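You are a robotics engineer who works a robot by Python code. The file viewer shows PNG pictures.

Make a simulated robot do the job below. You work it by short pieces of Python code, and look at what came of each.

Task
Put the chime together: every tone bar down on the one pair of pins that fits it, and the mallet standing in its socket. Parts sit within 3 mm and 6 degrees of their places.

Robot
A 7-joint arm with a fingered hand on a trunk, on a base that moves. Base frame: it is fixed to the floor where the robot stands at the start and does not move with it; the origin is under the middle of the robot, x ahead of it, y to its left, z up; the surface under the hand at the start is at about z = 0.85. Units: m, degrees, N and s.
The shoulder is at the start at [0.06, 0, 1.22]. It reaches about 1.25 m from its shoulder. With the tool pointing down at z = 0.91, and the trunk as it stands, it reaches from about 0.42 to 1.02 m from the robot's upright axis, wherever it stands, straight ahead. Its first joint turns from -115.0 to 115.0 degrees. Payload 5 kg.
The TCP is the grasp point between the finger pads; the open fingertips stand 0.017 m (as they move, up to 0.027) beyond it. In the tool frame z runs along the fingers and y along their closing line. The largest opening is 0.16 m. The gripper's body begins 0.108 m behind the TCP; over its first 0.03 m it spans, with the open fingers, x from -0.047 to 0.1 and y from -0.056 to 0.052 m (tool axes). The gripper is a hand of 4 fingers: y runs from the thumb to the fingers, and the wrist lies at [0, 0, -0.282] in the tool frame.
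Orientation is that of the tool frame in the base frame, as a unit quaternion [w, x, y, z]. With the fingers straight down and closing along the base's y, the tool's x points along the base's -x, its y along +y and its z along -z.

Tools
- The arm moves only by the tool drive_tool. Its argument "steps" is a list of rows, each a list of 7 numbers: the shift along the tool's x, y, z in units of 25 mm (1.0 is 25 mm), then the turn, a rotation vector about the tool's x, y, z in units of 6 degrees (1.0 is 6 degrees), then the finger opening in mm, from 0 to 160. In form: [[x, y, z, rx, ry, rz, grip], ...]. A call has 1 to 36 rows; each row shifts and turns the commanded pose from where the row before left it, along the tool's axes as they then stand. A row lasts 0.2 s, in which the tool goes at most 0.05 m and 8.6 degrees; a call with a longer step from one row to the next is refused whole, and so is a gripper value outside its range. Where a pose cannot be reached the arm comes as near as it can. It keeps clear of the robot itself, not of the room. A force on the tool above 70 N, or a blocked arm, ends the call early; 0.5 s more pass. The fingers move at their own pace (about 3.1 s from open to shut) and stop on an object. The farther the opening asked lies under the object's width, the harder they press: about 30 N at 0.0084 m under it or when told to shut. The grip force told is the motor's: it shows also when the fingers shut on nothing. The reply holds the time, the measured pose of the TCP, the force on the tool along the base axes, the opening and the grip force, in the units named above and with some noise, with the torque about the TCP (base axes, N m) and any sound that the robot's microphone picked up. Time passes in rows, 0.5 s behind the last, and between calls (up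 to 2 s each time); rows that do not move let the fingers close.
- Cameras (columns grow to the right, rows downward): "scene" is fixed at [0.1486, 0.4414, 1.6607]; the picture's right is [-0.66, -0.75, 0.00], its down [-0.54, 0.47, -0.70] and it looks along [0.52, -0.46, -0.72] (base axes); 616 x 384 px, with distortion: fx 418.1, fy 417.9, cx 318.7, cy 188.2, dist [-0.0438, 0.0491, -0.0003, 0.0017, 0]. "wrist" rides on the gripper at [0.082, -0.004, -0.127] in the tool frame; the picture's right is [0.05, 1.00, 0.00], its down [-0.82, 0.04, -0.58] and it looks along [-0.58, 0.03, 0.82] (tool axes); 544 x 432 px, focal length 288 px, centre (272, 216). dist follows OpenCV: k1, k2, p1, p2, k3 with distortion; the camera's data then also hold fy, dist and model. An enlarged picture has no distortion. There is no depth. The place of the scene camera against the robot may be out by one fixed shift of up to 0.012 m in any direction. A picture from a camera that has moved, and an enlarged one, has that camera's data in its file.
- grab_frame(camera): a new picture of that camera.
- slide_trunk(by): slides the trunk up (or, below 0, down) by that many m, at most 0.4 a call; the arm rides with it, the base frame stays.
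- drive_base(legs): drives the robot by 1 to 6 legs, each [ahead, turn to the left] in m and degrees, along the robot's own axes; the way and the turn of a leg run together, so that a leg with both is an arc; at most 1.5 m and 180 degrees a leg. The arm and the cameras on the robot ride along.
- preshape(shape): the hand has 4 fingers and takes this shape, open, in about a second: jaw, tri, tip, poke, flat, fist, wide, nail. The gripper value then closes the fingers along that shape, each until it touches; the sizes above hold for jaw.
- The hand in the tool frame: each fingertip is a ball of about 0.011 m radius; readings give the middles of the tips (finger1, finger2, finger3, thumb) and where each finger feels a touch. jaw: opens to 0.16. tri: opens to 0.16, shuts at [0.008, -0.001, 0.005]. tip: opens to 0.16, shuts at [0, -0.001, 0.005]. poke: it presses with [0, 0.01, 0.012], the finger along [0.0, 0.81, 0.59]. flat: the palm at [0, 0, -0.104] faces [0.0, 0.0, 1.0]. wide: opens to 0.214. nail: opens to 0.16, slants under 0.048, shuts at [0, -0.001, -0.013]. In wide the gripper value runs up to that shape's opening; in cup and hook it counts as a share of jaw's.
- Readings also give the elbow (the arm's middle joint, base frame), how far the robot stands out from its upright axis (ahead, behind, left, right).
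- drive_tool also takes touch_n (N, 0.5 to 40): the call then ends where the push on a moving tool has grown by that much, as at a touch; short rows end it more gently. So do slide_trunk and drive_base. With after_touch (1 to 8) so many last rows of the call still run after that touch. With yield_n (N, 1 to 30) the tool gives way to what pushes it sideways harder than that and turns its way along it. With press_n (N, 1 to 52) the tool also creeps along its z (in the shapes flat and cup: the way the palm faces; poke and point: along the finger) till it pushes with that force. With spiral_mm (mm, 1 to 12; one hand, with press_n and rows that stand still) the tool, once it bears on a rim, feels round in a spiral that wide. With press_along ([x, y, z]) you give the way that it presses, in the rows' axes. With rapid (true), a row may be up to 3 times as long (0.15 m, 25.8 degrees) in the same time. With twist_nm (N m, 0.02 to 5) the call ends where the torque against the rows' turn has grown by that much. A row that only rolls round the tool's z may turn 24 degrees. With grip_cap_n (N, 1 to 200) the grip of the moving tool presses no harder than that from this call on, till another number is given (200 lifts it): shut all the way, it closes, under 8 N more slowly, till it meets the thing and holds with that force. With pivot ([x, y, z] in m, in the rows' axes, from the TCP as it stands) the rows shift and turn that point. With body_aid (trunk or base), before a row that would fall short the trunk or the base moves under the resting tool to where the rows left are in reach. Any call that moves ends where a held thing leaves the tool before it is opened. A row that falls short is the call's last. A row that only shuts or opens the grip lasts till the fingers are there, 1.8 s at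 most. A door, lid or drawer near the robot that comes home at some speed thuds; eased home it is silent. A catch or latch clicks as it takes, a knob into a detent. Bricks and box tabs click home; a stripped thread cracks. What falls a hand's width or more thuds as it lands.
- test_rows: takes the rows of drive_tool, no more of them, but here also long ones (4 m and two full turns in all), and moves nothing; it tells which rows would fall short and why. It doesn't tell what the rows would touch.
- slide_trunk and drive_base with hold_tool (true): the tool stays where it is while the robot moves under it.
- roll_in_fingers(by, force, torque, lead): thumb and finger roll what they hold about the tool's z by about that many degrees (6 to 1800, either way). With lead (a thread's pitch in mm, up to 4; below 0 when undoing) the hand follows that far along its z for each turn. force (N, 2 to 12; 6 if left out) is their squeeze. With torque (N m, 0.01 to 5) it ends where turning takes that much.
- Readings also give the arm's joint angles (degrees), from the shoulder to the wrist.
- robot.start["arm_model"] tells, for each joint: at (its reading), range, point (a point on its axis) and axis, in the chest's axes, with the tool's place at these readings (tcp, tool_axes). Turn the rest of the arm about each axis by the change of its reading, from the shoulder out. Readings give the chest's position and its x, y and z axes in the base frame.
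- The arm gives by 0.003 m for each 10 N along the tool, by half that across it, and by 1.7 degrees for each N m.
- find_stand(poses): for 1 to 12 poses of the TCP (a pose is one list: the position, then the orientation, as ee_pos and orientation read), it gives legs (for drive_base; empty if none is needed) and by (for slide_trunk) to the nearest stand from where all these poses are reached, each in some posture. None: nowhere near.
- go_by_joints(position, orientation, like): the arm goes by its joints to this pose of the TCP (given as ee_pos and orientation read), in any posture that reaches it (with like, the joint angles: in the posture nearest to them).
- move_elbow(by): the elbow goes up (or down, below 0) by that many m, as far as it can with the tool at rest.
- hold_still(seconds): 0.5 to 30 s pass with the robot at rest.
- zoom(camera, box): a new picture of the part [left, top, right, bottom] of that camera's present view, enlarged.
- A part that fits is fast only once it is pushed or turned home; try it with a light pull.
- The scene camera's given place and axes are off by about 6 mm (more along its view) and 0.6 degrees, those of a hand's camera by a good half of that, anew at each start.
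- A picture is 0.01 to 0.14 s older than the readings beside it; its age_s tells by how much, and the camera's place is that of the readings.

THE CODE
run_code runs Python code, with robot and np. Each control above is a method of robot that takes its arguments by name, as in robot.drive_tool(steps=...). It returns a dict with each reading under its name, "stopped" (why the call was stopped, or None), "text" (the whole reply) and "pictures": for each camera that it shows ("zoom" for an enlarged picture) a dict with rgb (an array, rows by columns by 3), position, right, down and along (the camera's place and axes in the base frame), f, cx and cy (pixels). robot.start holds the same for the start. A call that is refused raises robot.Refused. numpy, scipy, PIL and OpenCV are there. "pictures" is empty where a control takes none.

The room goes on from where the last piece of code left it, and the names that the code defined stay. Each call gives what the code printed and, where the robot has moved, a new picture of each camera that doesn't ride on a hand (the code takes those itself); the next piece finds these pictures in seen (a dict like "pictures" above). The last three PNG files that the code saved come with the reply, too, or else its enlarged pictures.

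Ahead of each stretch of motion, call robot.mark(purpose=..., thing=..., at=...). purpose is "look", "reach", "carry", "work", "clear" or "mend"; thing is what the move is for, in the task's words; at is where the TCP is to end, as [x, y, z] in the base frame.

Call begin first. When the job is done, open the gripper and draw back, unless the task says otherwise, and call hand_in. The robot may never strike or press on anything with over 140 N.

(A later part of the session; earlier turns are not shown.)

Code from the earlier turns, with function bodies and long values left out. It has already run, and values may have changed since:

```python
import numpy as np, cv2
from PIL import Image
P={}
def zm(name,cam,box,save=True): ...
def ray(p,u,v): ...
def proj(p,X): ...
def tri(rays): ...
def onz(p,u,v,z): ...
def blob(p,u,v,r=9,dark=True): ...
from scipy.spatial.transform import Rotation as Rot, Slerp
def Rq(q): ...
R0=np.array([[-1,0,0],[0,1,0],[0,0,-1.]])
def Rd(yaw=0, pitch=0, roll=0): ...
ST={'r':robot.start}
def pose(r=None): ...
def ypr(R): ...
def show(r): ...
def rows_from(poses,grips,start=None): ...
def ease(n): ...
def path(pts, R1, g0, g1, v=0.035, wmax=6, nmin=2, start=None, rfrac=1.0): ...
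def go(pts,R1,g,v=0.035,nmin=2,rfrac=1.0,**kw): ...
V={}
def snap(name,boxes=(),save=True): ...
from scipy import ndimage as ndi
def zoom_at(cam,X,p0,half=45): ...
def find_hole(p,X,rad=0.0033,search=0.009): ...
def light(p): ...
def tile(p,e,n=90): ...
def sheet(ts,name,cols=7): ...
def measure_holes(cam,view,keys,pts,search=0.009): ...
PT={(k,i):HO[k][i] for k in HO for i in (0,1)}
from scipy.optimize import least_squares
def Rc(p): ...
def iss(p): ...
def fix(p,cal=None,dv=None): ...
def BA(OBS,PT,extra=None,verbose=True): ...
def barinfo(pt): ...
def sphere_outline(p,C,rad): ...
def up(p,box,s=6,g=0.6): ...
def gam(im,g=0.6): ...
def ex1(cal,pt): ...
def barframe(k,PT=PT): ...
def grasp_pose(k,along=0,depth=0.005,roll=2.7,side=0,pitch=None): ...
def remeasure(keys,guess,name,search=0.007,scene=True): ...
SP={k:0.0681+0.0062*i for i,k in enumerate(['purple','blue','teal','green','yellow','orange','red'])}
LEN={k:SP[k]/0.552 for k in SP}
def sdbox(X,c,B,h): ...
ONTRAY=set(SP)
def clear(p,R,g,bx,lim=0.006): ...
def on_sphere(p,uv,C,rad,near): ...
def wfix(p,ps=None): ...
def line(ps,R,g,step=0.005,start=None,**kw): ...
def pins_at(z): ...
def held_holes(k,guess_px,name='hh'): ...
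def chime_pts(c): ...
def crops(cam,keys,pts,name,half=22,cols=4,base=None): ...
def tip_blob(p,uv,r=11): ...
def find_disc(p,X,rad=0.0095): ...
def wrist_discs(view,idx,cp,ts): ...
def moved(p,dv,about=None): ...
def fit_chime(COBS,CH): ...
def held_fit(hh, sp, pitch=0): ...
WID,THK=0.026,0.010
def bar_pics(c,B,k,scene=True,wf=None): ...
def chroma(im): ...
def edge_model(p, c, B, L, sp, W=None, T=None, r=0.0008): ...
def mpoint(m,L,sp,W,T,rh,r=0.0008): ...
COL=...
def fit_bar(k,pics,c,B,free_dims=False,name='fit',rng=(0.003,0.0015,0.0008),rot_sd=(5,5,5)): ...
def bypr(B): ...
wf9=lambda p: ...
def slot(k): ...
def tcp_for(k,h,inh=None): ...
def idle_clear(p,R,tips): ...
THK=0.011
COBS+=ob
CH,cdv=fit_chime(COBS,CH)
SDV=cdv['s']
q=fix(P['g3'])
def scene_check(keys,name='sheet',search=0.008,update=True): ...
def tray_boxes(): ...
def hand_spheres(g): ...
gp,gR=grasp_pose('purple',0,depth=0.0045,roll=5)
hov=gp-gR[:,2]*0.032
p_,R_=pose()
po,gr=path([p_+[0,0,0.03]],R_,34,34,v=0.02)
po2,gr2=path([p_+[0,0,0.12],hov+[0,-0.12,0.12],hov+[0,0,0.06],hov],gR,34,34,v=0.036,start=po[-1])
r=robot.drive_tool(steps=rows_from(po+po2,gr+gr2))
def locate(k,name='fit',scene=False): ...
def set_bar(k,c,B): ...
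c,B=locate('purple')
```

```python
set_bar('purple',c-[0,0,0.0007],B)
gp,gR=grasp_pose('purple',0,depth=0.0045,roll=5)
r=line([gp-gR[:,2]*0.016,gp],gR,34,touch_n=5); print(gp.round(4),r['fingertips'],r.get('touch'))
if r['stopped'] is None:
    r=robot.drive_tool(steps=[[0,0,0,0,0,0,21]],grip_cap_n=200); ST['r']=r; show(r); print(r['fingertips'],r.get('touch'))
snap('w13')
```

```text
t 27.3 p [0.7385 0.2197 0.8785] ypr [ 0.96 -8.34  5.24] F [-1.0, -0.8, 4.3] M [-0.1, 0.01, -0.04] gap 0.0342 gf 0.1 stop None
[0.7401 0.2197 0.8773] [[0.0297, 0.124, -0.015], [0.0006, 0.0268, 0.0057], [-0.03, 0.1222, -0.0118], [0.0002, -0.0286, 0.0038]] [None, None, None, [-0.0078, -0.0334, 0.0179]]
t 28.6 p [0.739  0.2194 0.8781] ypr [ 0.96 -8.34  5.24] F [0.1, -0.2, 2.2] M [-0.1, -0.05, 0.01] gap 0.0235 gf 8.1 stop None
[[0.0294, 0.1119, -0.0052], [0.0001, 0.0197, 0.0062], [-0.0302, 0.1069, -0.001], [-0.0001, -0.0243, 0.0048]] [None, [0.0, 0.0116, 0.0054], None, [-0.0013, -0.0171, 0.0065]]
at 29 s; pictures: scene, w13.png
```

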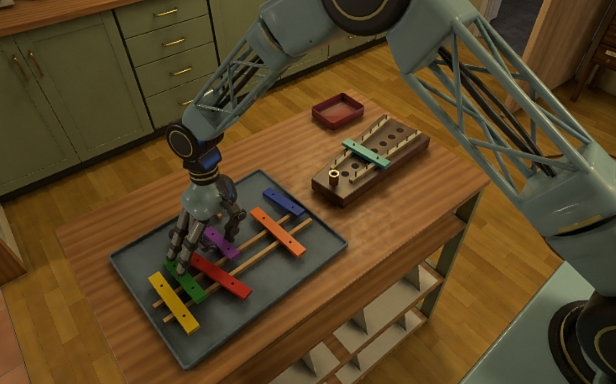

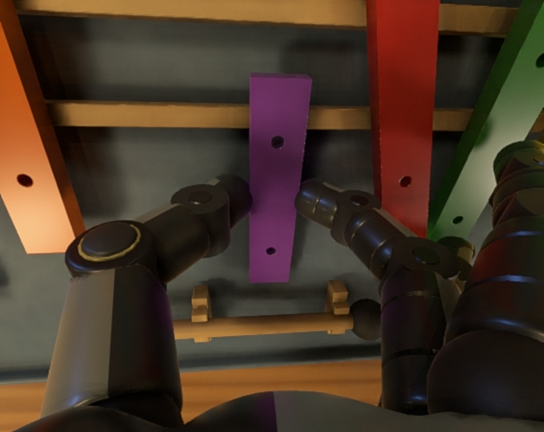

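```python
p=moved(fix(zm('k1','scene',[318,162,350,190])),SDV); P['k1']=p
q=moved(wfix(P['w9'],V['w9']['pose']),cdv['w9']); P['w9f']=q
Image.fromarray(gam(up(q,[370,125,460,197])['rgb'],0.8)).save('k2.png')
print(ST['r']['text'])
```

```text
k1 (385, 616, 3) 5742.8 97.4 360.5
time_s: 28.6
ee_pos: [0.739, 0.2194, 0.8781]
orientation: [-0.073, -0.005, 0.996, 0.045]
contact_force: [0.1, -0.2, 2.2]
mean force: [-0.39, -0.85, 2.58]
moment: [-0.1, -0.05, 0.01]
finger_gap: 0.0235
gripper_force: 8.1
shape: tip
fingertips: [[0.0294, 0.1119, -0.0052], [0.0001, 0.0197, 0.0062], [-0.0302, 0.1069, -0.001], [-0.0001, -0.0243, 0.0048]]
touch: [-, [0.0, 0.0116, 0.0054], -, [-0.0013, -0.0171, 0.0065]]
joint angles: [-3.9, 54.1, 16.8, 88.4, -9.1, 46.0, -69.1]
elbow: [0.4875, 0.0417, 1.4801]
joints allow a turn about the tool's z of: [290.0, -140.0]
trunk travel left (down, up): [-0.575, 0.415]
robot x, y, heading: [0.0028, -0.0032, -0.0]
stands out: [0.846, 0.31, 0.35, 0.35]
chest position: [0.0005, -0.0, 1.22]
chest axes: [[1.0, 0.0, -0.0001], [0.0, 1.0, -0.0001], [0.0001, 0.0001, 1.0]]
at 29 s; pictures: k1.png, k2.png
```

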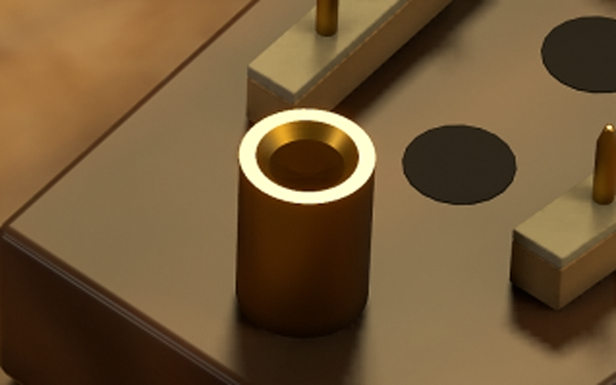

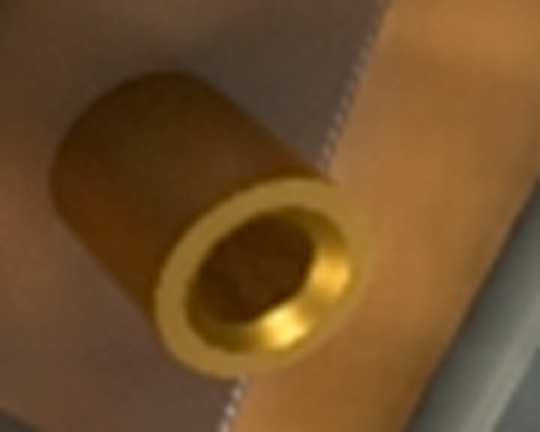

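```python
q2=up(P['w9f'],[370,125,460,197])
SOCK,e=tri([ray(P['k1'],307.5,156.5),ray(q2,264,279)]); print(SOCK,e)
s=np.linalg.norm(SOCK-P['k1']['position'])/P['k1']['f']
print('outer dia',138*s,'funnel',102*s,'bore',75*s)
c0,B0=slot('purple'); print('in slot frame',((SOCK-c0)@B0).round(4))
def sdcyl(X,top,rad,h):
    q=np.stack([np.linalg.norm((X-top)[...,:2],axis=-1)-rad,np.abs(X[...,2]-top[2]+h/2)-h/2],-1); return np.linalg.norm(np.maximum(q,0),axis=-1)+np.minimum(q.max(-1),0)
SEATED=['teal']
def chime_clear(p,R,g,idle=((0.03,0.110,-0.003),(-0.03,0.100,0.003)),skip=None,lim=0.004):
    hs=hand_spheres(g); s=np.linspace(0,0.026,8)[:,None]
    hs['idle']=(np.vstack([np.array(x)+s*np.array([0,-0.1,-0.99]) for x in idle]),0.0097)
    cp=chime_pts(CH); o={}; Bz=slot('teal')[1]
    for n,(S,rad) in hs.items():
        X=p+S@R.T; d={'socket':sdcyl(X,SOCK,0.013,0.04).min()}
        for k in SEATED:
            c,B=slot(k); d[k]=sdbox(X,c-[0,0,THK/2],B,np.array([LEN[k]/2,WID/2,THK/2])).min()
        for i in range(7):
            for t in 'FN': d['pin'+t+str(i)]=sdcyl(X,cp[('tip'+t,i)],0.0022,0.02).min()
        for t in 'FN':
            a,b=cp[('base'+t,0)],cp[('base'+t,6)]; u=(b-a)/np.linalg.norm(b-a); Br=np.stack([u,np.cross([0,0,1],u),[0,0,1]],1)
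            d['rail'+t]=sdbox(X,(a+b)/2-[0,0,0.006],Br,np.array([np.linalg.norm(b-a)/2+0.016,0.006,0.006])).min()
        for k,v in d.items():
            if v-rad<lim: o[n+'-'+k]=round(float(v-rad)*1000,1)
    return o
for off in (0,0.012,0.016,0.020):
    inh=(np.array([-off,-0.0014,0.001]),(Rot.from_euler('x',5,degrees=True).as_matrix()@R0).T)
    for h in (0.018,0.012,0.008,0.004,0): print(off,h,chime_clear(*tcp_for('purple',h,inh),0.0235))
```

```text
[ 0.69256706 -0.09775283  0.92761121] [np.float64(0.00011517093458106789), np.float64(0.00011517093458111658)]
outer dia 0.025319367399747467 funnel 0.018714315034595953 bore 0.01376052576073232
in slot frame [0.0001 0.046  0.0117]
0 0.018 {'finger-socket': -0.0}
0 0.012 {'finger-socket': -3.7}
0 0.008 {'finger-socket': -6.1}
0 0.004 {'finger-socket': -8.2}
0 0 {'finger-socket': -9.3}
0.012 0.018 {'finger-socket': 2.8}
0.012 0.012 {'finger-socket': -0.3}
0.012 0.008 {'finger-socket': -2.3}
0.012 0.004 {'finger-socket': -4.2}
0.012 0 {'finger-socket': -6.0}
0.016 0.018 {}
0.016 0.012 {'finger-socket': 1.9}
0.016 0.008 {'finger-socket': 0.1}
0.016 0.004 {'finger-socket': -1.5}
0.016 0 {'thumb-railN': 3.1, 'finger-socket': -3.1}
0.02 0.018 {}
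0.02 0.012 {}
0.02 0.008 {'finger-socket': 3.0}
0.02 0.004 {'thumb-railN': 2.1, 'finger-socket': 1.5}
0.02 0 {'thumb-railN': -0.4, 'finger-socket': 0.2, 'finger-railN': 3.7}
at 29 s; pictures: none, as the robot has not moved
```

```python
p_,R_=pose()
robot.mark(purpose='reach',thing='purple tone bar',at=(p_+R_[:,0]*0.020).tolist())
r=robot.drive_tool(steps=[[0,0,0,0,0,0,33],[0.25,0,0,0,0,0,33],[0.35,0,0,0,0,0,33],[0.2,0,0.02,0,0,0,33]]); ST['r']=r; show(r); print(r['fingertips'],r.get('touch'))
r=robot.drive_tool(steps=[[0,0,0,0,0,0,19.5]]); ST['r']=r; show(r); print(r['fingertips'],r.get('touch'))
snap('w14')
```

```text
t 30.7 p [0.7201 0.2197 0.8792] ypr [ 0.97 -8.34  5.36] F [-0.4, 0.1, -0.6] M [0.0, 0.02, 0.0] gap 0.0321 gf 0.1 stop None
[[0.0304, 0.1189, -0.01], [-0.0001, 0.0263, 0.0049], [-0.0304, 0.1168, -0.008], [0.0002, -0.0293, 0.0034]] None
t 31.8 p [0.7201 0.2197 0.8789] ypr [ 0.97 -8.45  5.36] F [0.1, -0.8, 0.2] M [0.0, 0.02, 0.01] gap 0.0232 gf 14.1 stop None
[[0.0295, 0.1106, -0.0035], [0.0, 0.0207, 0.0055], [-0.0302, 0.114, -0.0066], [0.0008, -0.0229, 0.0043]] [None, [0.0002, 0.0121, 0.0049], None, [-0.0002, -0.0131, 0.0041]]
at 32 s; pictures: scene, w14.png
```

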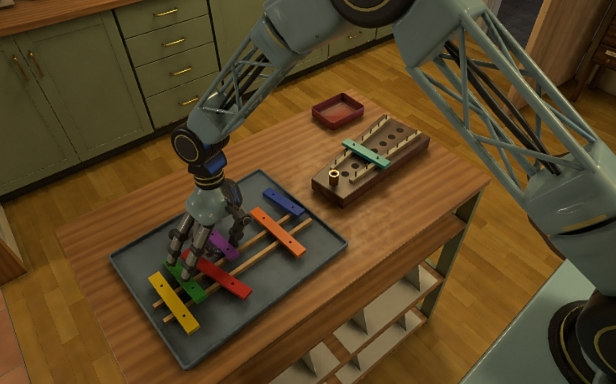

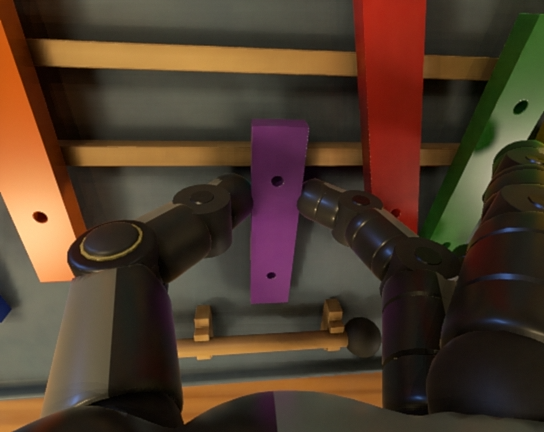

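```python
def inhand(k,c0,B0,name='fit'):
    p_,R_=pose(); pics=bar_pics(c0,B0,k,scene=False)
    c,B,d=fit_bar(k,pics,c0,B0,name=name,free_dims=True,rng=(0.004,0.002,0.0008)); inh=(R_.T@(c-p_),R_.T@B)
    print('in tool',inh[0].round(4),'bar ypr',bypr(B),'hand',ypr(R_).round(2)); return inh
INH=inhand('purple',*barframe('purple'))
def carry(k,h=0.029,g=19.5,v=0.036):
    p_,R_=pose(); tp,tR=tcp_for(k,h)
    robot.mark(purpose='carry',thing=k+' tone bar',at=tcp_for(k,0)[0].tolist())
    po,gr=path([p_+[0,0,0.025]],R_,g,g,v=0.013)
    a=po[-1][0]; d=tp-a; d[2]=0
    po2,gr2=path([a+[0,0,0.09],np.r_[(a+d*0.45)[:2],1.02],np.r_[tp[:2],1.01],tp],tR,g,g,v=v,start=po[-1],rfrac=0.8)
    r=robot.drive_tool(steps=rows_from(po+po2,gr+gr2)); ST['r']=r; show(r); print(tp.round(4),ypr(tR).round(2),r['fingertips'],r.get('touch')); return r
r=carry('purple',0.031); ONTRAY.discard('purple')
snap('w15')
```

```text
purple n [67, 82, 117, 92] inl 0.97 dims [123.75  25.74  10.15   3.02]
in tool [-0.0196 -0.001  -0.0017] bar ypr [ 1.25 -8.85  1.45] hand [ 0.97 -8.45  5.36]
t 35.1 p [ 0.6765 -0.1431  0.9447] ypr [6.4  0.67 3.75] F [0.0, 0.2, -0.5] M [0.0, 0.0, 0.0] gap 0.0232 gf 13.4 stop None
[ 0.678  -0.1445  0.9452] [6.18 0.4  3.95] [[0.0301, 0.0957, 0.0036], [0.0, 0.0207, 0.0055], [-0.0304, 0.0936, 0.0048], [0.0008, -0.0229, 0.0043]] [None, [-0.0007, 0.0135, 0.0052], None, [-0.0002, -0.0137, 0.0043]]
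at 35 s; pictures: scene, fit.png, w15.png
```

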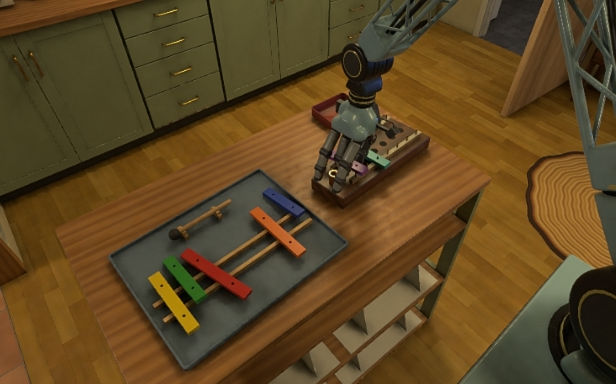

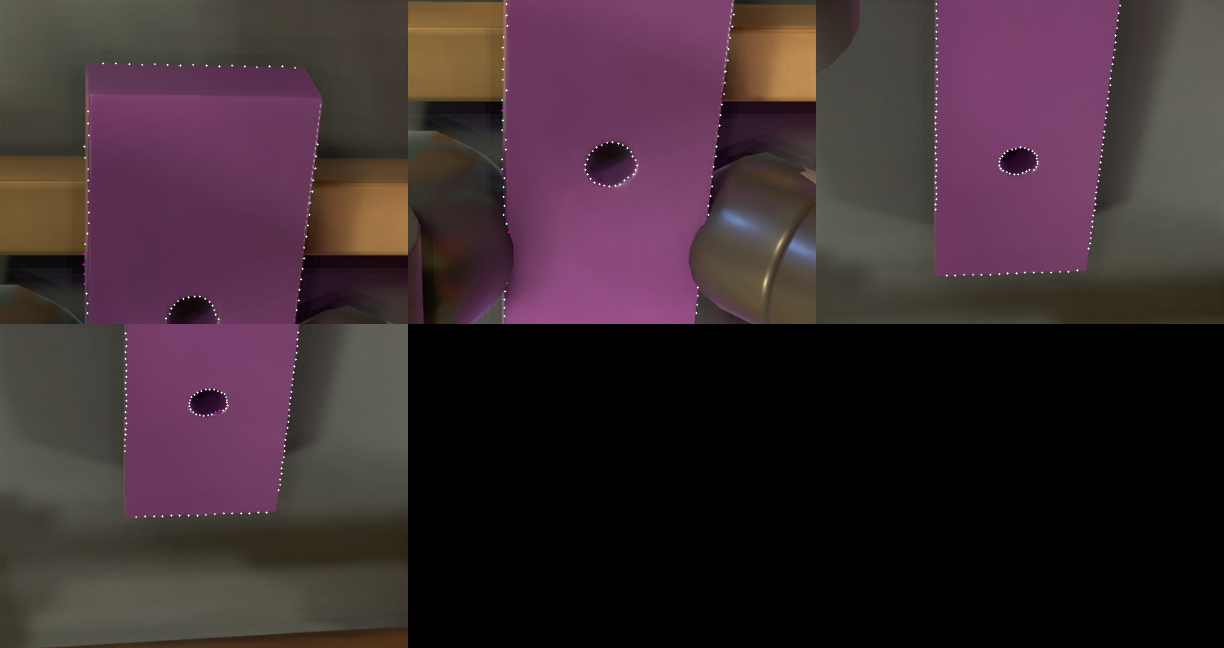

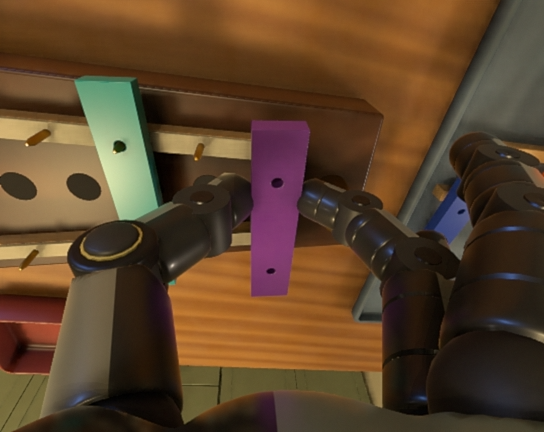

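```python
def pnp(ob):
    cp=chime_pts(CH)
    def f(x):
        res=[]
        for v,k,p,c in ob: res+=list((proj(moved(p,x),cp[k])[0]-c)/p['f']/0.0006)
        return np.r_[res,x[:3]/0.0015,x[3:]/0.002]
    s=least_squares(f,np.zeros(6),x_scale=0.001,loss='soft_l1',f_scale=2)
    print('pnp',(s.x[:3]*1000).round(2),np.degrees(s.x[3:]).round(2),'res',np.abs(s.fun[:-6]).reshape(-1,2).max(1).round(1)); return s.x
cp=chime_pts(CH); ts=[]
ob=wrist_discs('w15',(3,4),cp,ts)
cw=crops('wrist',[('tipN',i) for i in (1,2,3,4)]+[('tipF',4)],cp,'cw',cols=3)
p_,R_=pose()
B0=R_@INH[1]@Rot.from_euler('y',4,degrees=True).as_matrix(); c0=p_+R_@INH[0]-[0,0,0.0014]
INH=inhand('purple',c0,B0)
```

```text
w15 3 [0.8 0.9 0. ] 0.3 10.97 69
w15 4 [0.8 0.9 0. ] 0.31 11.01 55
purple n [72, 85, 118, 96] inl 0.94 dims [123.72  25.98  10.93   3.03]
in tool [-0.0204 -0.001   0.0004] bar ypr [ 6.7  -3.69 -1.16] hand [6.4  0.67 3.75]
at 35 s; pictures: cw.png, fit.png
```

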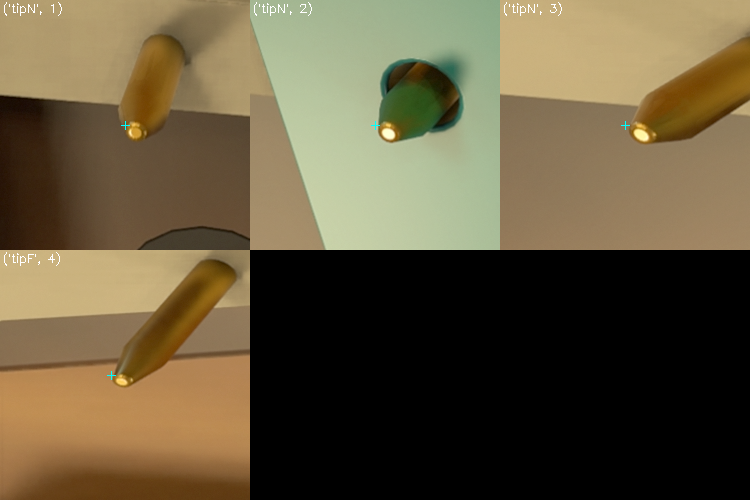

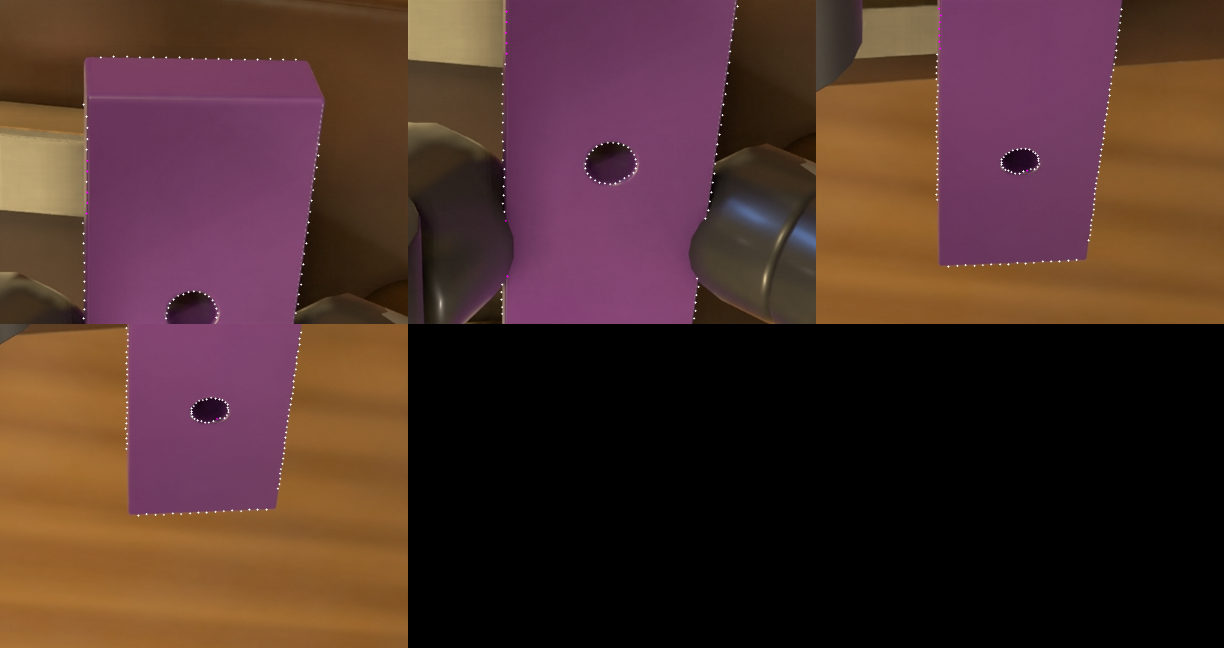

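```python
man={('tipN',1):(135,132),('tipN',2):(138,133),('tipN',3):(142,135),('tipF',4):(122,131)}
ob+=[('w15',k,light(wfix(cw[k])),np.array(uv)+.5) for k,uv in man.items()]
COBS+=ob
CH,cdv=fit_chime(COBS,CH); SDV=cdv['s']
def place_err(k,dv,free=True):
    p_,R_=pose(); c0=p_+R_@INH[0]+dv[:3]; B0=R_@INH[1]
    pics=bar_pics(c0,B0,k,wf=lambda p: moved(wfix(p),dv))
    for sel in (pics[:-1],pics):
        c,B,dims=fit_bar(k,sel,c0,B0,free_dims=free,rng=(0.002,0.0008)); print('ypr',bypr(B),'err',((c-slot(k)[0])*1000).round(1),'slot yaw',np.degrees(CH[2]).round(2))
    return c,B
c,B=place_err('purple',cdv['w15'])
```

```text
rms 0.36 max 1.3 ch [ 0.69775 -0.14316  0.11257  0.04201  0.90473  0.02     0.89304  0.0682
  0.00613] yaw 6.45 sd [0.49 0.47 1.13 0.1  0.69 0.3  0.68 0.17 0.04]
s [-0.98 -0.19 -0.64] [ 0.047  0.028 -0.021]
w10 [ 0.56  0.18 -0.97] [ 0.054 -0.043  0.001]
w15 [-0.22 -0.64  0.24] [ 0.048  0.13  -0.033]
w9 [-0.18  0.45  0.72] [ 0.124  0.097 -0.009]
purple n [76, 85, 118, 95] inl 0.93 dims [123.59  26.    11.28   3.03]
ypr [ 6.66 -3.71 -1.03] err [-1.3  0.8 28.6] slot yaw 6.45
purple n [76, 85, 118, 95, 80] inl 0.92 dims [123.64  26.07  11.58   3.04]
ypr [ 6.65 -3.61 -1.04] err [-1.   0.9 28.2] slot yaw 6.45
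at 35 s; pictures: fit.png
```

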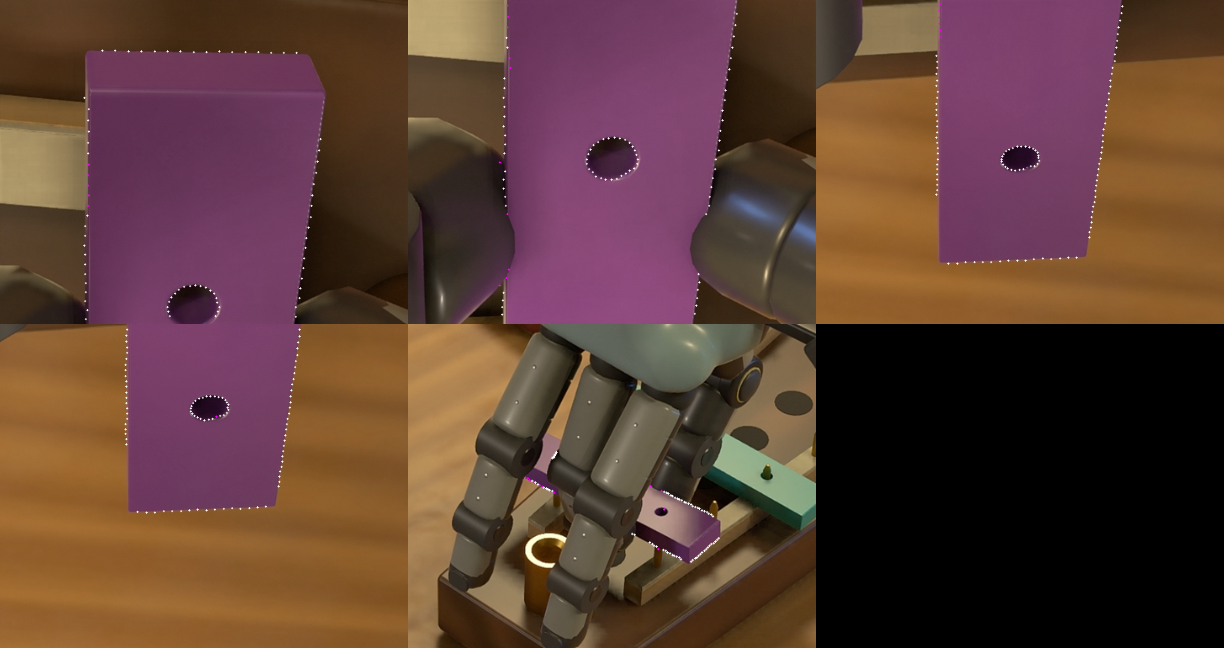

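```python
def insert(k,c,B,g,hend=0.0,h1=0.023,dpitch=0.0,tn=4):
    p_,R_=pose(); inh=(R_.T@(c-p_),R_.T@B); cs,Bs=slot(k)
    Bs2=Bs@Rot.from_euler('y',-dpitch,degrees=True).as_matrix(); R=Bs2@inh[1].T
    a=cs+[0,0,h1]-R@inh[0]; b=cs+[0,0,hend]-R@inh[0]
    robot.mark(purpose='carry',thing=k+' tone bar',at=b.tolist())
    po,gr=path([a],R,g,g,v=0.003,wmax=1.5,nmin=2)
    n=int(np.ceil((h1-hend)/0.003)); po+=[(a+(b-a)*(i+1)/n,R) for i in range(n)]
    r=robot.drive_tool(steps=rows_from(po,[g]*len(po)),touch_n=tn); ST['r']=r; show(r)
    print('h reached mm',round((r['ee_pos'][2]-b[2]+hend)*1000,1),'xy off',((np.array(r['ee_pos'])-b)[:2]*1000).round(1),r.get('touch')); return r
r=insert('purple',c,B,19.5,hend=0.001,dpitch=0.5)
snap('w16'); zm('g4','scene',[315,120,415,200])
```

```text
t 37.6 p [ 0.6784 -0.146   0.9175] ypr [6.01 4.51 4.93] F [0.0, -0.2, 0.9] M [-0.04, 0.02, 0.02] gap 0.0232 gf 13.6 stop None
h reached mm 2.4 xy off [ 0.9 -2.1] [None, [0.0008, 0.0128, 0.0051], None, [0.0017, -0.0149, 0.0043]]
g4 (385, 616, 3) 2006.9 85.2 328.2
at 38 s; pictures: scene, w16.png, g4.png
```

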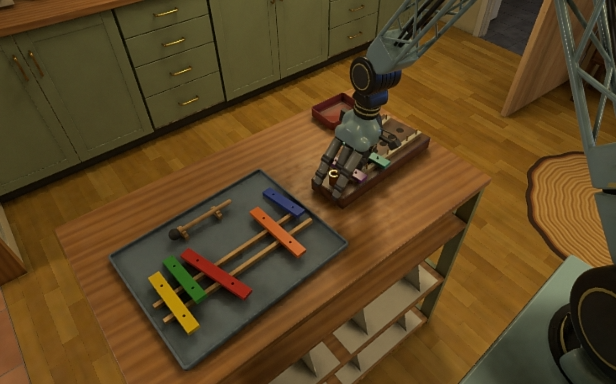

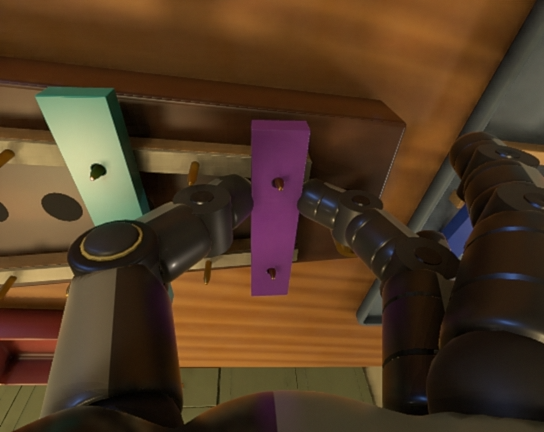

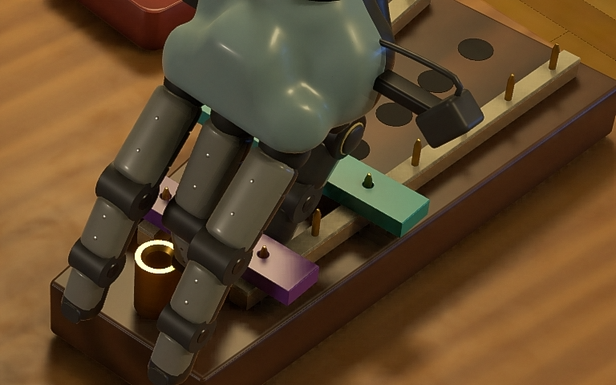

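```python
def release(k,g=32):
    p_,R_=pose(); robot.mark(purpose='clear',thing=k+' tone bar',at=(p_+[0,0,0.03]).tolist())
    r=robot.drive_tool(steps=[[0,0,0,0,0,0,g]]); ST['r']=r; show(r); print(r['fingertips'],r.get('touch')); SEATED.append(k); return r
r=release('purple',31)
scene_check(['blue','green','yellow','orange','red']); barinfo(PT)
for al in (0,-0.002,-0.004):
  gp,gR=grasp_pose('red',al,depth=0.005,roll=7,side=-0.001)
  for x in (gp+[0,0,0.01],gp+[0,0,0.005],gp): print(al,x.round(4),clear(x,gR,0.031,tray_boxes()))
```

```text
t 38.9 p [ 0.6785 -0.1445  0.9166] ypr [6.12 4.63 4.92] F [1.3, 0.1, 2.6] M [0.02, -0.06, 0.07] gap 0.0306 gf 0.0 stop None
[[0.0303, 0.0956, 0.0038], [0.0002, 0.0239, 0.0056], [-0.0304, 0.0936, 0.0048], [0.0, -0.0269, 0.0035]] [None, [-0.0089, 0.0453, -0.0065], None, [0.01, -0.0259, 0.0069]]
blue 0 [0.7829 0.0317 0.8699] shift [0.2 0. ] ok
blue 1 [0.7087 0.0267 0.8805] shift [0. 0.] ok
green 0 [0.7507 0.3317 0.8716] shift [0. 0.] ok
green 1 [0.6654 0.3297 0.8858] shift [0. 0.] ok
yellow 0 [0.7169 0.377  0.88  ] shift [-0.   0.1] ok
yellow 1 [0.624  0.3747 0.8804] shift [-0.1  0.1] ok
orange 0 [0.7272 0.1018 0.88  ] shift [0. 0.] ok
orange 1 [0.6278 0.0983 0.8808] shift [-0.1 -0. ] ok
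red 0 [0.7239 0.2861 0.8802] shift [ 0.2 -0. ] ok
red 1 [0.6223 0.2591 0.8802] shift [-0.  0.] ok
blue [0.7458 0.0292 0.8752] sp 0.0752 yaw 3.79 pitch -8.17
orange [0.6775 0.1001 0.8804] sp 0.0995 yaw 2.04 pitch -0.48
teal [0.625  0.1535 0.8775] sp 0.0805 yaw 2.26 pitch 8.82
purple [0.7398 0.2191 0.8767] sp 0.0681 yaw 1.09 pitch -7.99
red [0.6731 0.2726 0.8802] sp 0.1051 yaw 14.9 pitch 0.0
green [0.7081 0.3307 0.8787] sp 0.0866 yaw 1.37 pitch -9.47
yellow [0.6704 0.3758 0.8802] sp 0.093 yaw 1.43 pitch -0.25
0 [0.6735 0.2721 0.8903] {'thumb-red': 3.1, 'thumb-railF': 5.3, 'finger-red': 4.9}
0 [0.6735 0.2721 0.8853] {'thumb-red': 2.8, 'thumb-railF': 1.6, 'finger-green': 4.3, 'finger-red': 3.1}
0 [0.6735 0.2721 0.8803] {'thumb-red': 2.8, 'thumb-railF': -1.1, 'thumb-floor': 5.6, 'finger-green': 1.4, 'finger-red': 2.9, 'finger-railN': 4.5}
-0.002 [0.6715 0.2716 0.8903] {'thumb-red': 3.1, 'finger-red': 4.9}
-0.002 [0.6715 0.2716 0.8853] {'thumb-red': 2.8, 'thumb-railF': 3.1, 'finger-green': 4.5, 'finger-red': 3.1}
-0.002 [0.6715 0.2716 0.8803] {'thumb-red': 2.8, 'thumb-railF': 0.7, 'thumb-floor': 5.6, 'finger-green': 1.6, 'finger-red': 2.9, 'finger-railN': 3.0}
-0.004 [0.6696 0.2711 0.8903] {'thumb-red': 3.1, 'finger-red': 4.9}
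-0.004 [0.6696 0.2711 0.8853] {'thumb-red': 2.8, 'thumb-railF': 4.7, 'finger-green': 4.7, 'finger-red': 3.1, 'finger-railN': 5.8}
-0.004 [0.6696 0.2711 0.8803] {'thumb-red': 2.8, 'thumb-railF': 2.6, 'thumb-floor': 5.6, 'finger-green': 1.9, 'finger-red': 2.9, 'finger-railN': 1.7}
at 39 s; pictures: scene, sheet.png
```

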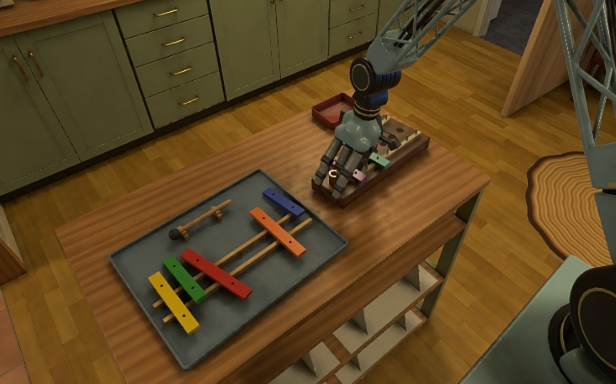

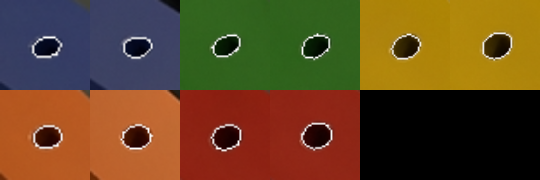

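```python
def to_hover(k,gp,gR,g,g_first=None,hh=0.032,up=0.03):
    p_,R_=pose(); hov=gp+[0,0,hh]
    po,gr=path([p_+[0,0,up]],R_,g,g_first or g,v=0.015)
    a=po[-1][0]; d=hov-a; d[2]=0
    po2,gr2=path([a+[0,0,0.075],np.r_[(a+0.65*d)[:2],1.01],hov+[0,0,0.06],hov],gR,g,g,v=0.036,start=po[-1],rfrac=0.85)
    robot.mark(purpose='reach',thing=k,at=gp.tolist())
    r=robot.drive_tool(steps=rows_from(po+po2,gr+gr2)); ST['r']=r; show(r); print(hov.round(4),r['fingertips']); return r
gp,gR=grasp_pose('red',-0.0035,depth=0.005,roll=7,side=-0.0028)
r=to_hover('red tone bar',gp,gR,35,31)
snap('w17'); zm('g5','scene',[315,120,415,200])
c,B=locate('red')
```

```text
t 42.5 p [0.6716 0.2681 0.9118] ypr [14.74 -0.04  6.83] F [-0.3, -0.5, -0.2] M [0.01, 0.0, -0.02] gap 0.0337 gf 0.1 stop None
[0.6705 0.2694 0.9123] [[0.0299, 0.1238, -0.0152], [-0.0001, 0.0279, 0.0079], [-0.0294, 0.1244, -0.0152], [0.0001, -0.0307, 0.0037]]
g5 (385, 616, 3) 2006.9 85.2 328.2
red n [20, 68, 82, 63] inl 0.96 dims [192.41  28.28 -14.78   3.05]
shift mm [ 1.2 -1.1  1.6] ypr [14.88 -0.73 -0.25] was [14.9 -0.   0. ]
at 42 s; pictures: scene, w17.png, g5.png, fit.png
```

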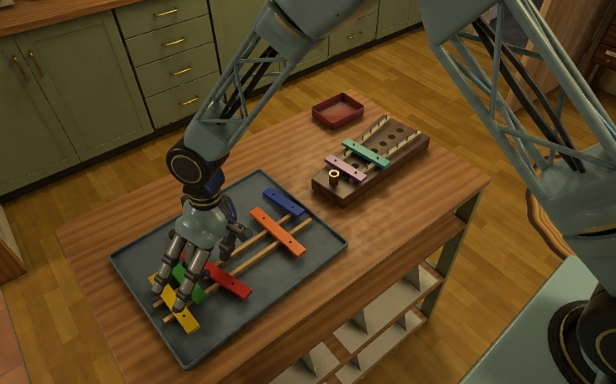

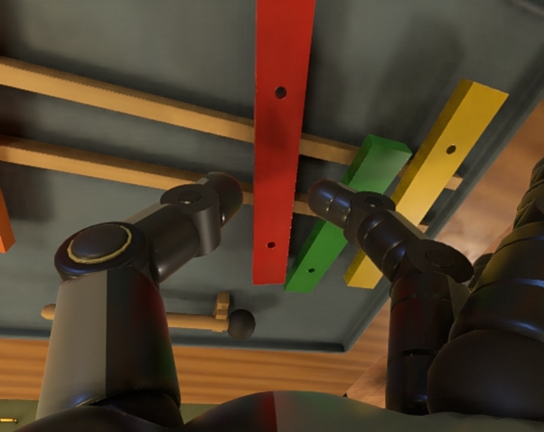

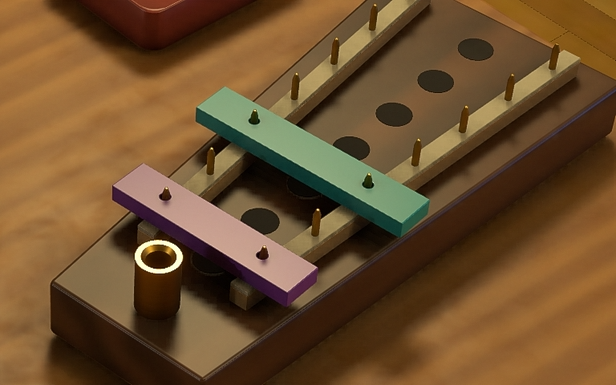

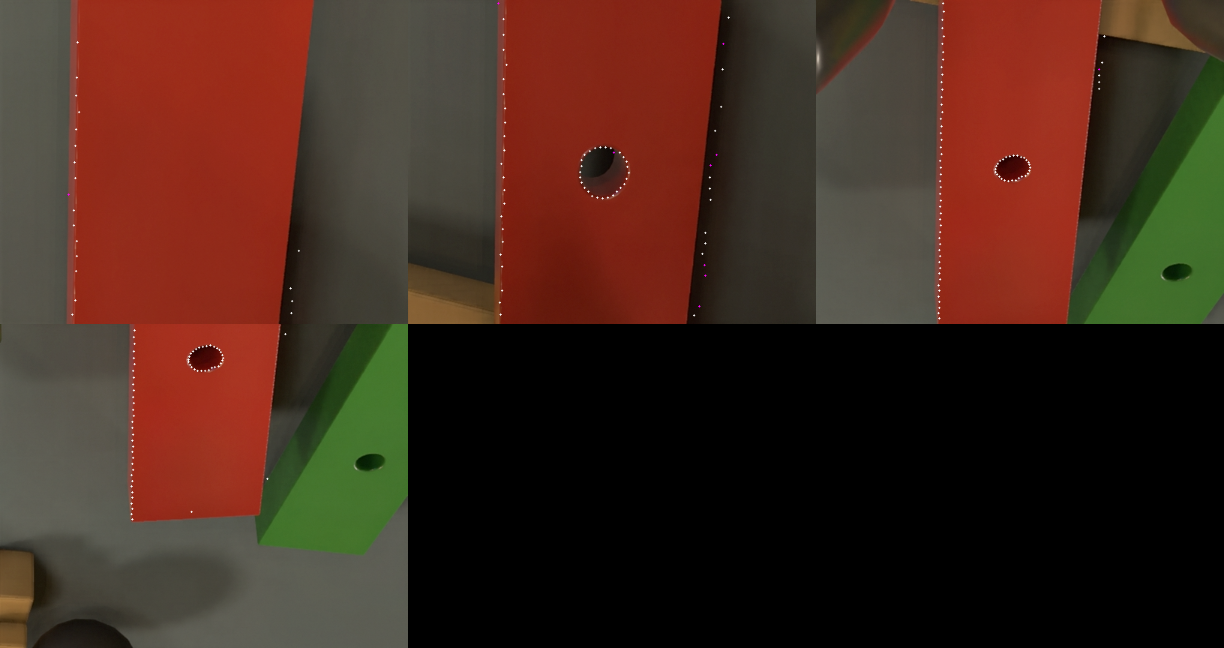

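```python
def fit_bar(k,pics,c,B,free_dims=False,name='fit',rng=(0.003,0.0015,0.0008),rot_sd=(5,5,5)):
    d0=np.array([LEN[k],WID,THK,0.00303]); dims=d0.copy(); G=[chroma(p['rgb']) for _,p in pics]; B0=B.copy()
    col=np.array(COL[k],float); col/=np.linalg.norm(col)
    for rg in rng:
        obs=[]
        for j,(tag,p) in enumerate(pics):
            ms=edge_model(p,c,B,dims[0],SP[k],dims[1],dims[2]); Hh,Ww=p['rgb'].shape[:2]
            for m in ms:
                X=c+B@mpoint(m,dims[0],SP[k],*dims[1:]); u=proj(p,X)[0]; t=proj(p,X+B@m[5]*1e-4)[0]-u; t/=np.linalg.norm(t); n=np.array([-t[1],t[0]])
                if n@(proj(p,X+B@m[4]*1e-4)[0]-u)<0: n=-n
                s=p['f']/((X-p['position'])@p['along']); R_=max((min(rg,0.0025) if m[6] else rg)*s,2.5); ss=np.arange(-R_,R_,0.33); xy=u-0.5+ss[:,None]*n
                if xy.min()<4 or xy[:,0].max()>Ww-5 or xy[:,1].max()>Hh-5: continue
                pr=np.stack([ndi.map_coordinates(G[j][...,i],[xy[:,1],xy[:,0]],order=1) for i in range(3)],1)
                d=np.gradient(pr,axis=0)
                gr=np.abs(d.mean(1)) if m[6] else np.linalg.norm(d-0.8*d.mean(1,keepdims=True),axis=1)
                i=gr.argmax()
                if not m[6]:
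                    pk=[a for a in range(1,len(gr)-1) if gr[a]>=gr[a-1] and gr[a]>gr[a+1] and gr[a]>0.5*gr[i] and 0<=(ss[a]-ss[i])/s<0.001]
                    if pk: i=pk[-1]
                if i<2 or i>len(ss)-3 or gr[i]<0.012: continue
                e=u+ss[i]*n; ins=(e+n*(1 if m[6] else -1)*max(3,0.0011*s)).astype(int)
                if not(0<=ins[0]<Ww and 0<=ins[1]<Hh): continue
                v=p['rgb'][ins[1],ins[0]].astype(float)+1e-3
                if v@col/np.linalg.norm(v)<0.955 or v.max()<25: continue
                obs.append((j,m,e,n,s))
        def f(x):
            Bx=B@Rot.from_rotvec(x[3:6]).as_matrix(); dd=dims+x[6:]; res=np.zeros(len(obs))
            for j,(tag,p) in enumerate(pics):
                ii=[i for i,o in enumerate(obs) if o[0]==j]
                if not ii: continue
                X=c+x[:3]+np.array([mpoint(obs[i][1],dd[0],SP[k],*dd[1:]) for i in ii])@Bx.T
                res[ii]=((proj(p,X)-np.array([obs[i][2] for i in ii]))*np.array([obs[i][3] for i in ii])).sum(1)/np.array([obs[i][4] for i in ii])/(0.00012 if tag=='w' else 0.00025)
            fs=max(1.5,rg/0.0006); res=np.sign(res)*fs*np.sqrt(np.log1p((res/fs)**2))
            pri=np.degrees(Rot.from_matrix(B0.T@Bx).as_rotvec())/np.array(rot_sd)
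            return np.r_[res,pri*3,(dd-d0)/np.array([0.0002,0.00003,0.0001,0.00005])]
        s_=least_squares(f,np.zeros(10),x_scale=0.001,max_nfev=25); x=s_.x
        c=c+x[:3]; B=B@Rot.from_rotvec(x[3:6]).as_matrix(); dims=dims+x[6:]
    ims=[]
    for j,(tag,p) in enumerate(pics):
        im=gam(p['rgb'],0.8)
        for i,o in enumerate(obs):
            if o[0]==j: cv2.circle(im,tuple(int(a) for a in o[2]),1,(255,255,255) if abs(s_.fun[i])<1.8 else (255,0,255),-1)
        ims.append(cv2.resize(im,(272,216)) if tag=='w' else cv2.resize(im[:,65:550],(272,216)))
    sheet(ims,name,len(ims))
    print(k,'n',[sum(o[0]==j for o in obs) for j in range(len(pics))],'inl',np.mean(np.abs(s_.fun[:len(obs)])<1.8).round(2),'dims',(dims*1000).round(2))
    return c,B,dims
c,B=locate('red')
```

```text
red n [42, 82, 120, 95] inl 0.95 dims [190.78  26.18  11.1    3.05]
shift mm [ 1.1 -0.9  1.4] ypr [14.87 -0.4  -0.17] was [14.9 -0.   0. ]
at 42 s; pictures: fit.png
```

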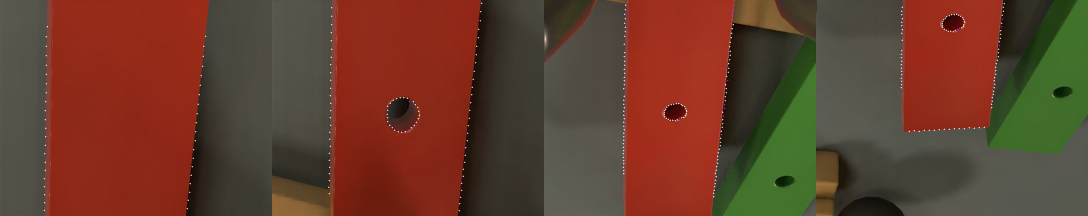

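```python
set_bar('red',c,Rot.from_euler('z',14.87,degrees=True).as_matrix())
gp,gR=grasp_pose('red',-0.003,depth=0.005,roll=7,side=-0.0028)
r=line([gp+[0,0,0.016],gp],gR,35,touch_n=5); print(gp.round(4),r['fingertips'],r.get('touch'))
if r['stopped'] is None or abs(r['ee_pos'][2]-gp[2])<0.002:
    r=robot.drive_tool(steps=[[0,0,0,0,0,0,19.5]]); ST['r']=r; show(r); print(r['fingertips'],r.get('touch'))
    c0,B0=barframe('red'); INH=inhand('red',c0-B0[:,1]*0.003,B0)
snap('w18')
```

```text
t 44.4 p [0.6719 0.269  0.8848] ypr [14.72  0.18  6.8 ] F [-0.4, 0.5, -0.2] M [0.02, 0.0, 0.0] gap 0.0337 gf 0.1 stop None
[0.6722 0.2686 0.8817] [[0.0299, 0.1238, -0.0152], [-0.0001, 0.0279, 0.0079], [-0.0294, 0.1244, -0.0152], [0.0001, -0.0307, 0.0037]] None
t 45.7 p [0.6729 0.2695 0.8826] ypr [14.73  0.07  6.81] F [0.4, 0.7, 0.0] M [-0.01, -0.03, 0.0] gap 0.0252 gf 20.7 stop None
[[0.03, 0.1115, -0.0045], [-0.0003, 0.0198, 0.0046], [-0.0297, 0.1106, -0.0042], [-0.0005, -0.0223, 0.0028]] [None, [-0.0003, 0.0115, 0.0044], None, [0.0007, -0.0138, 0.0035]]
red n [35, 77, 121, 94] inl 0.97 dims [190.97  26.05  11.     3.06]
in tool [-0.0031 -0.0014  0.0002] bar ypr [15.87 -0.87  2.79] hand [14.73  0.07  6.81]
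at 46 s; pictures: scene, fit.png, w18.png
```

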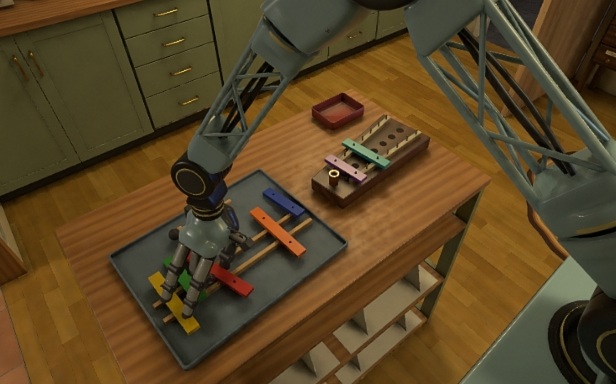

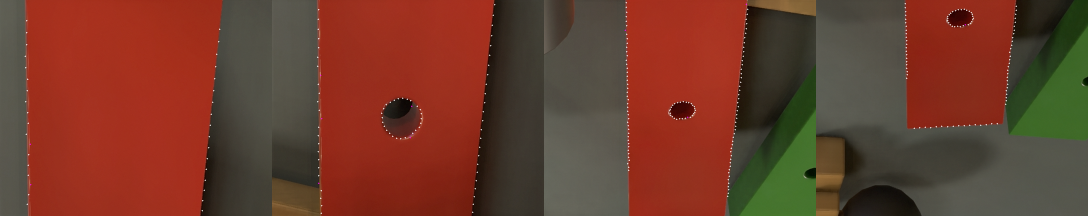

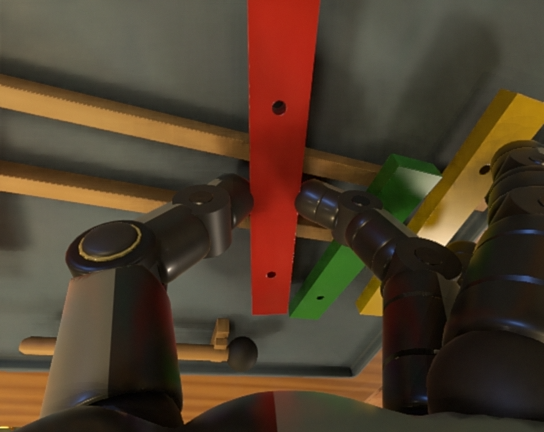

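```python
r=carry('red',0.028); ONTRAY.discard('red')
snap('w19')
cp=chime_pts(CH); ts=[]
ob=wrist_discs('w19',(3,4,5),cp,ts)
cw=crops('wrist',[('tipN',i) for i in (3,4,5)]+[('tipF',i) for i in (3,4,5)],cp,'cw',cols=3)
p_,R_=pose(); INH=inhand('red',p_+R_@INH[0],R_@INH[1])
```

```text
t 50.6 p [ 0.7224 -0.3921  0.9396] ypr [5.71 0.79 4.32] F [0.3, -0.1, -0.9] M [0.02, 0.0, 0.01] gap 0.0242 gf 15.2 stop None
[ 0.7228 -0.3925  0.9439] [5.35 0.99 4.04] [[0.0297, 0.0944, 0.0039], [-0.0003, 0.0198, 0.0046], [-0.0297, 0.0946, 0.0053], [-0.0005, -0.0223, 0.0028]] [None, [-0.0001, 0.0129, 0.0051], None, [0.0002, -0.0119, 0.004]]
w19 3 [-3.5  1.   0. ] 1.83 12.04 50
w19 4 [-2.4 -0.3  0. ] 0.27 11.02 67
w19 5 [-2.3 -0.3  0. ] 0.32 11.02 66
red n [34, 77, 132, 90] inl 0.88 dims [190.63  26.14  11.05   3.05]
in tool [-0.0034 -0.001   0.0009] bar ypr [ 6.72 -1.1  -1.93] hand [5.71 0.79 4.32]
at 51 s; pictures: scene, w19.png, cw.png, fit.png
```

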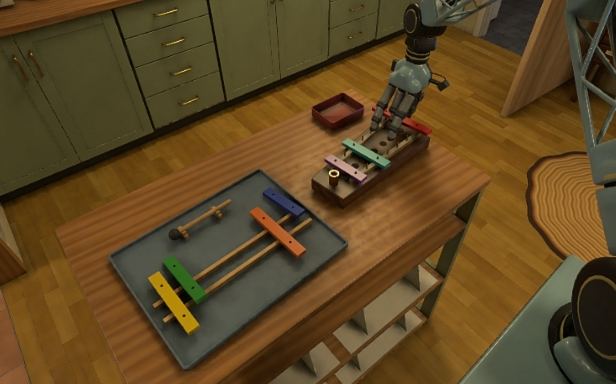

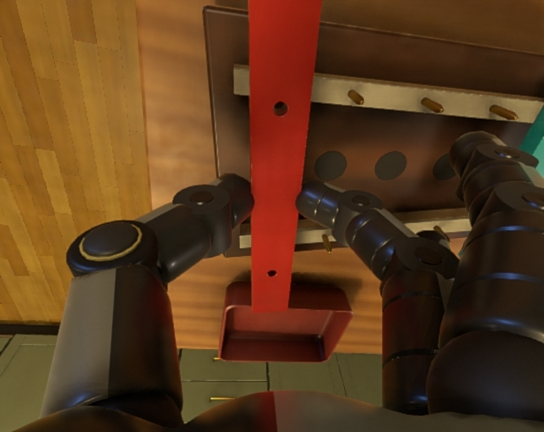

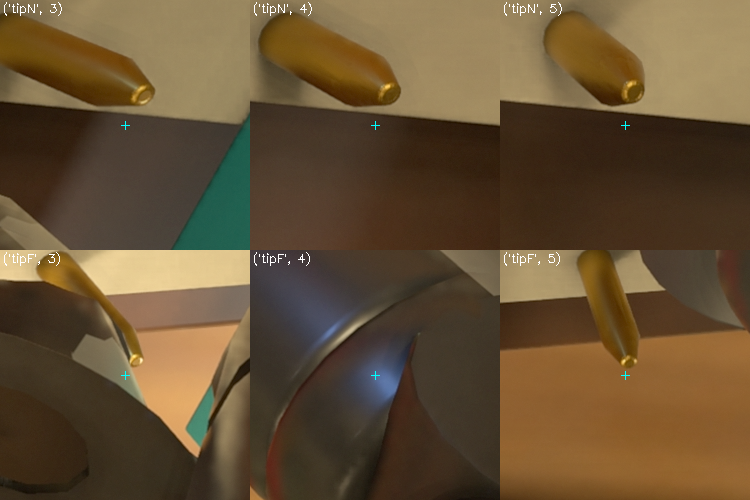

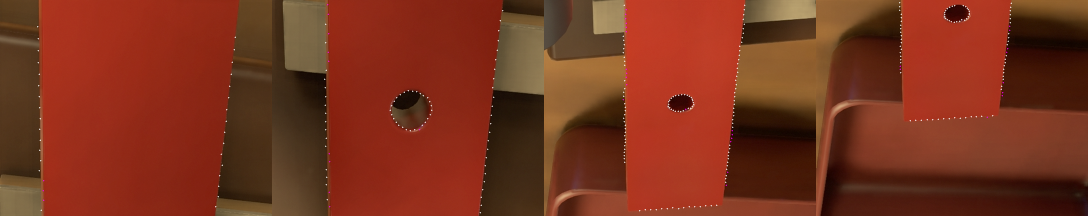

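```python
man={('tipN',3):(143,95),('tipN',4):(139,93),('tipN',5):(133,91),('tipF',3):(136,110),('tipF',5):(128,112)}
ob+=[('w19',k,light(wfix(cw[k])),np.array(uv)+.5) for k,uv in man.items()]
dv=pnp(ob)
print(ST['r']['text']); p_,R_=pose(); print((R_.T@(P['w19']['position']-p_)).round(4))
c,B=place_err('red',dv)
```

```text
pnp [ 2.93  0.36 -0.69] [ 0.09  0.08 -0.  ] res [0.3 0.3 0.4 0.6 0.5 0.2 0.5]
time_s: 50.6
ee_pos: [0.7224, -0.3921, 0.9396]
orientation: [0.005, -0.05, 0.998, 0.038]
contact_force: [0.3, -0.1, -0.9]
moment: [0.02, 0.0, 0.01]
finger_gap: 0.0242
gripper_force: 15.2
shape: tip
fingertips: [[0.0297, 0.0944, 0.0039], [-0.0003, 0.0198, 0.0046], [-0.0297, 0.0946, 0.0053], [-0.0005, -0.0223, 0.0028]]
touch: [-, [-0.0001, 0.0129, 0.0051], -, [0.0002, -0.0119, 0.004]]
joint angles: [43.1, 52.0, 17.7, 82.2, -13.1, 49.9, -118.7]
elbow: [0.3731, -0.2738, 1.4951]
joints allow a turn about the tool's z of: [340.0, -80.0]
trunk travel left (down, up): [-0.575, 0.415]
robot x, y, heading: [0.0028, -0.0032, -0.0]
stands out: [0.788, 0.31, 0.35, 0.475]
chest position: [0.0004, -0.0002, 1.2199]
chest axes: [[1.0, 0.0, 0.0001], [0.0, 1.0, 0.0001], [-0.0001, -0.0001, 1.0]]
[ 0.08   -0.0035 -0.1292]
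red n [34, 77, 127, 94] inl 0.89 dims [190.67  26.14  11.05   3.05]
ypr [ 6.72 -1.15 -1.88] err [ 2.6  1.5 22.1] slot yaw 6.45
red n [34, 77, 127, 94, 208] inl 0.91 dims [190.44  26.17  10.87   3.03]
ypr [ 6.71 -1.06 -1.61] err [ 2.8  1.5 21.9] slot yaw 6.45
at 51 s; pictures: fit.png
```

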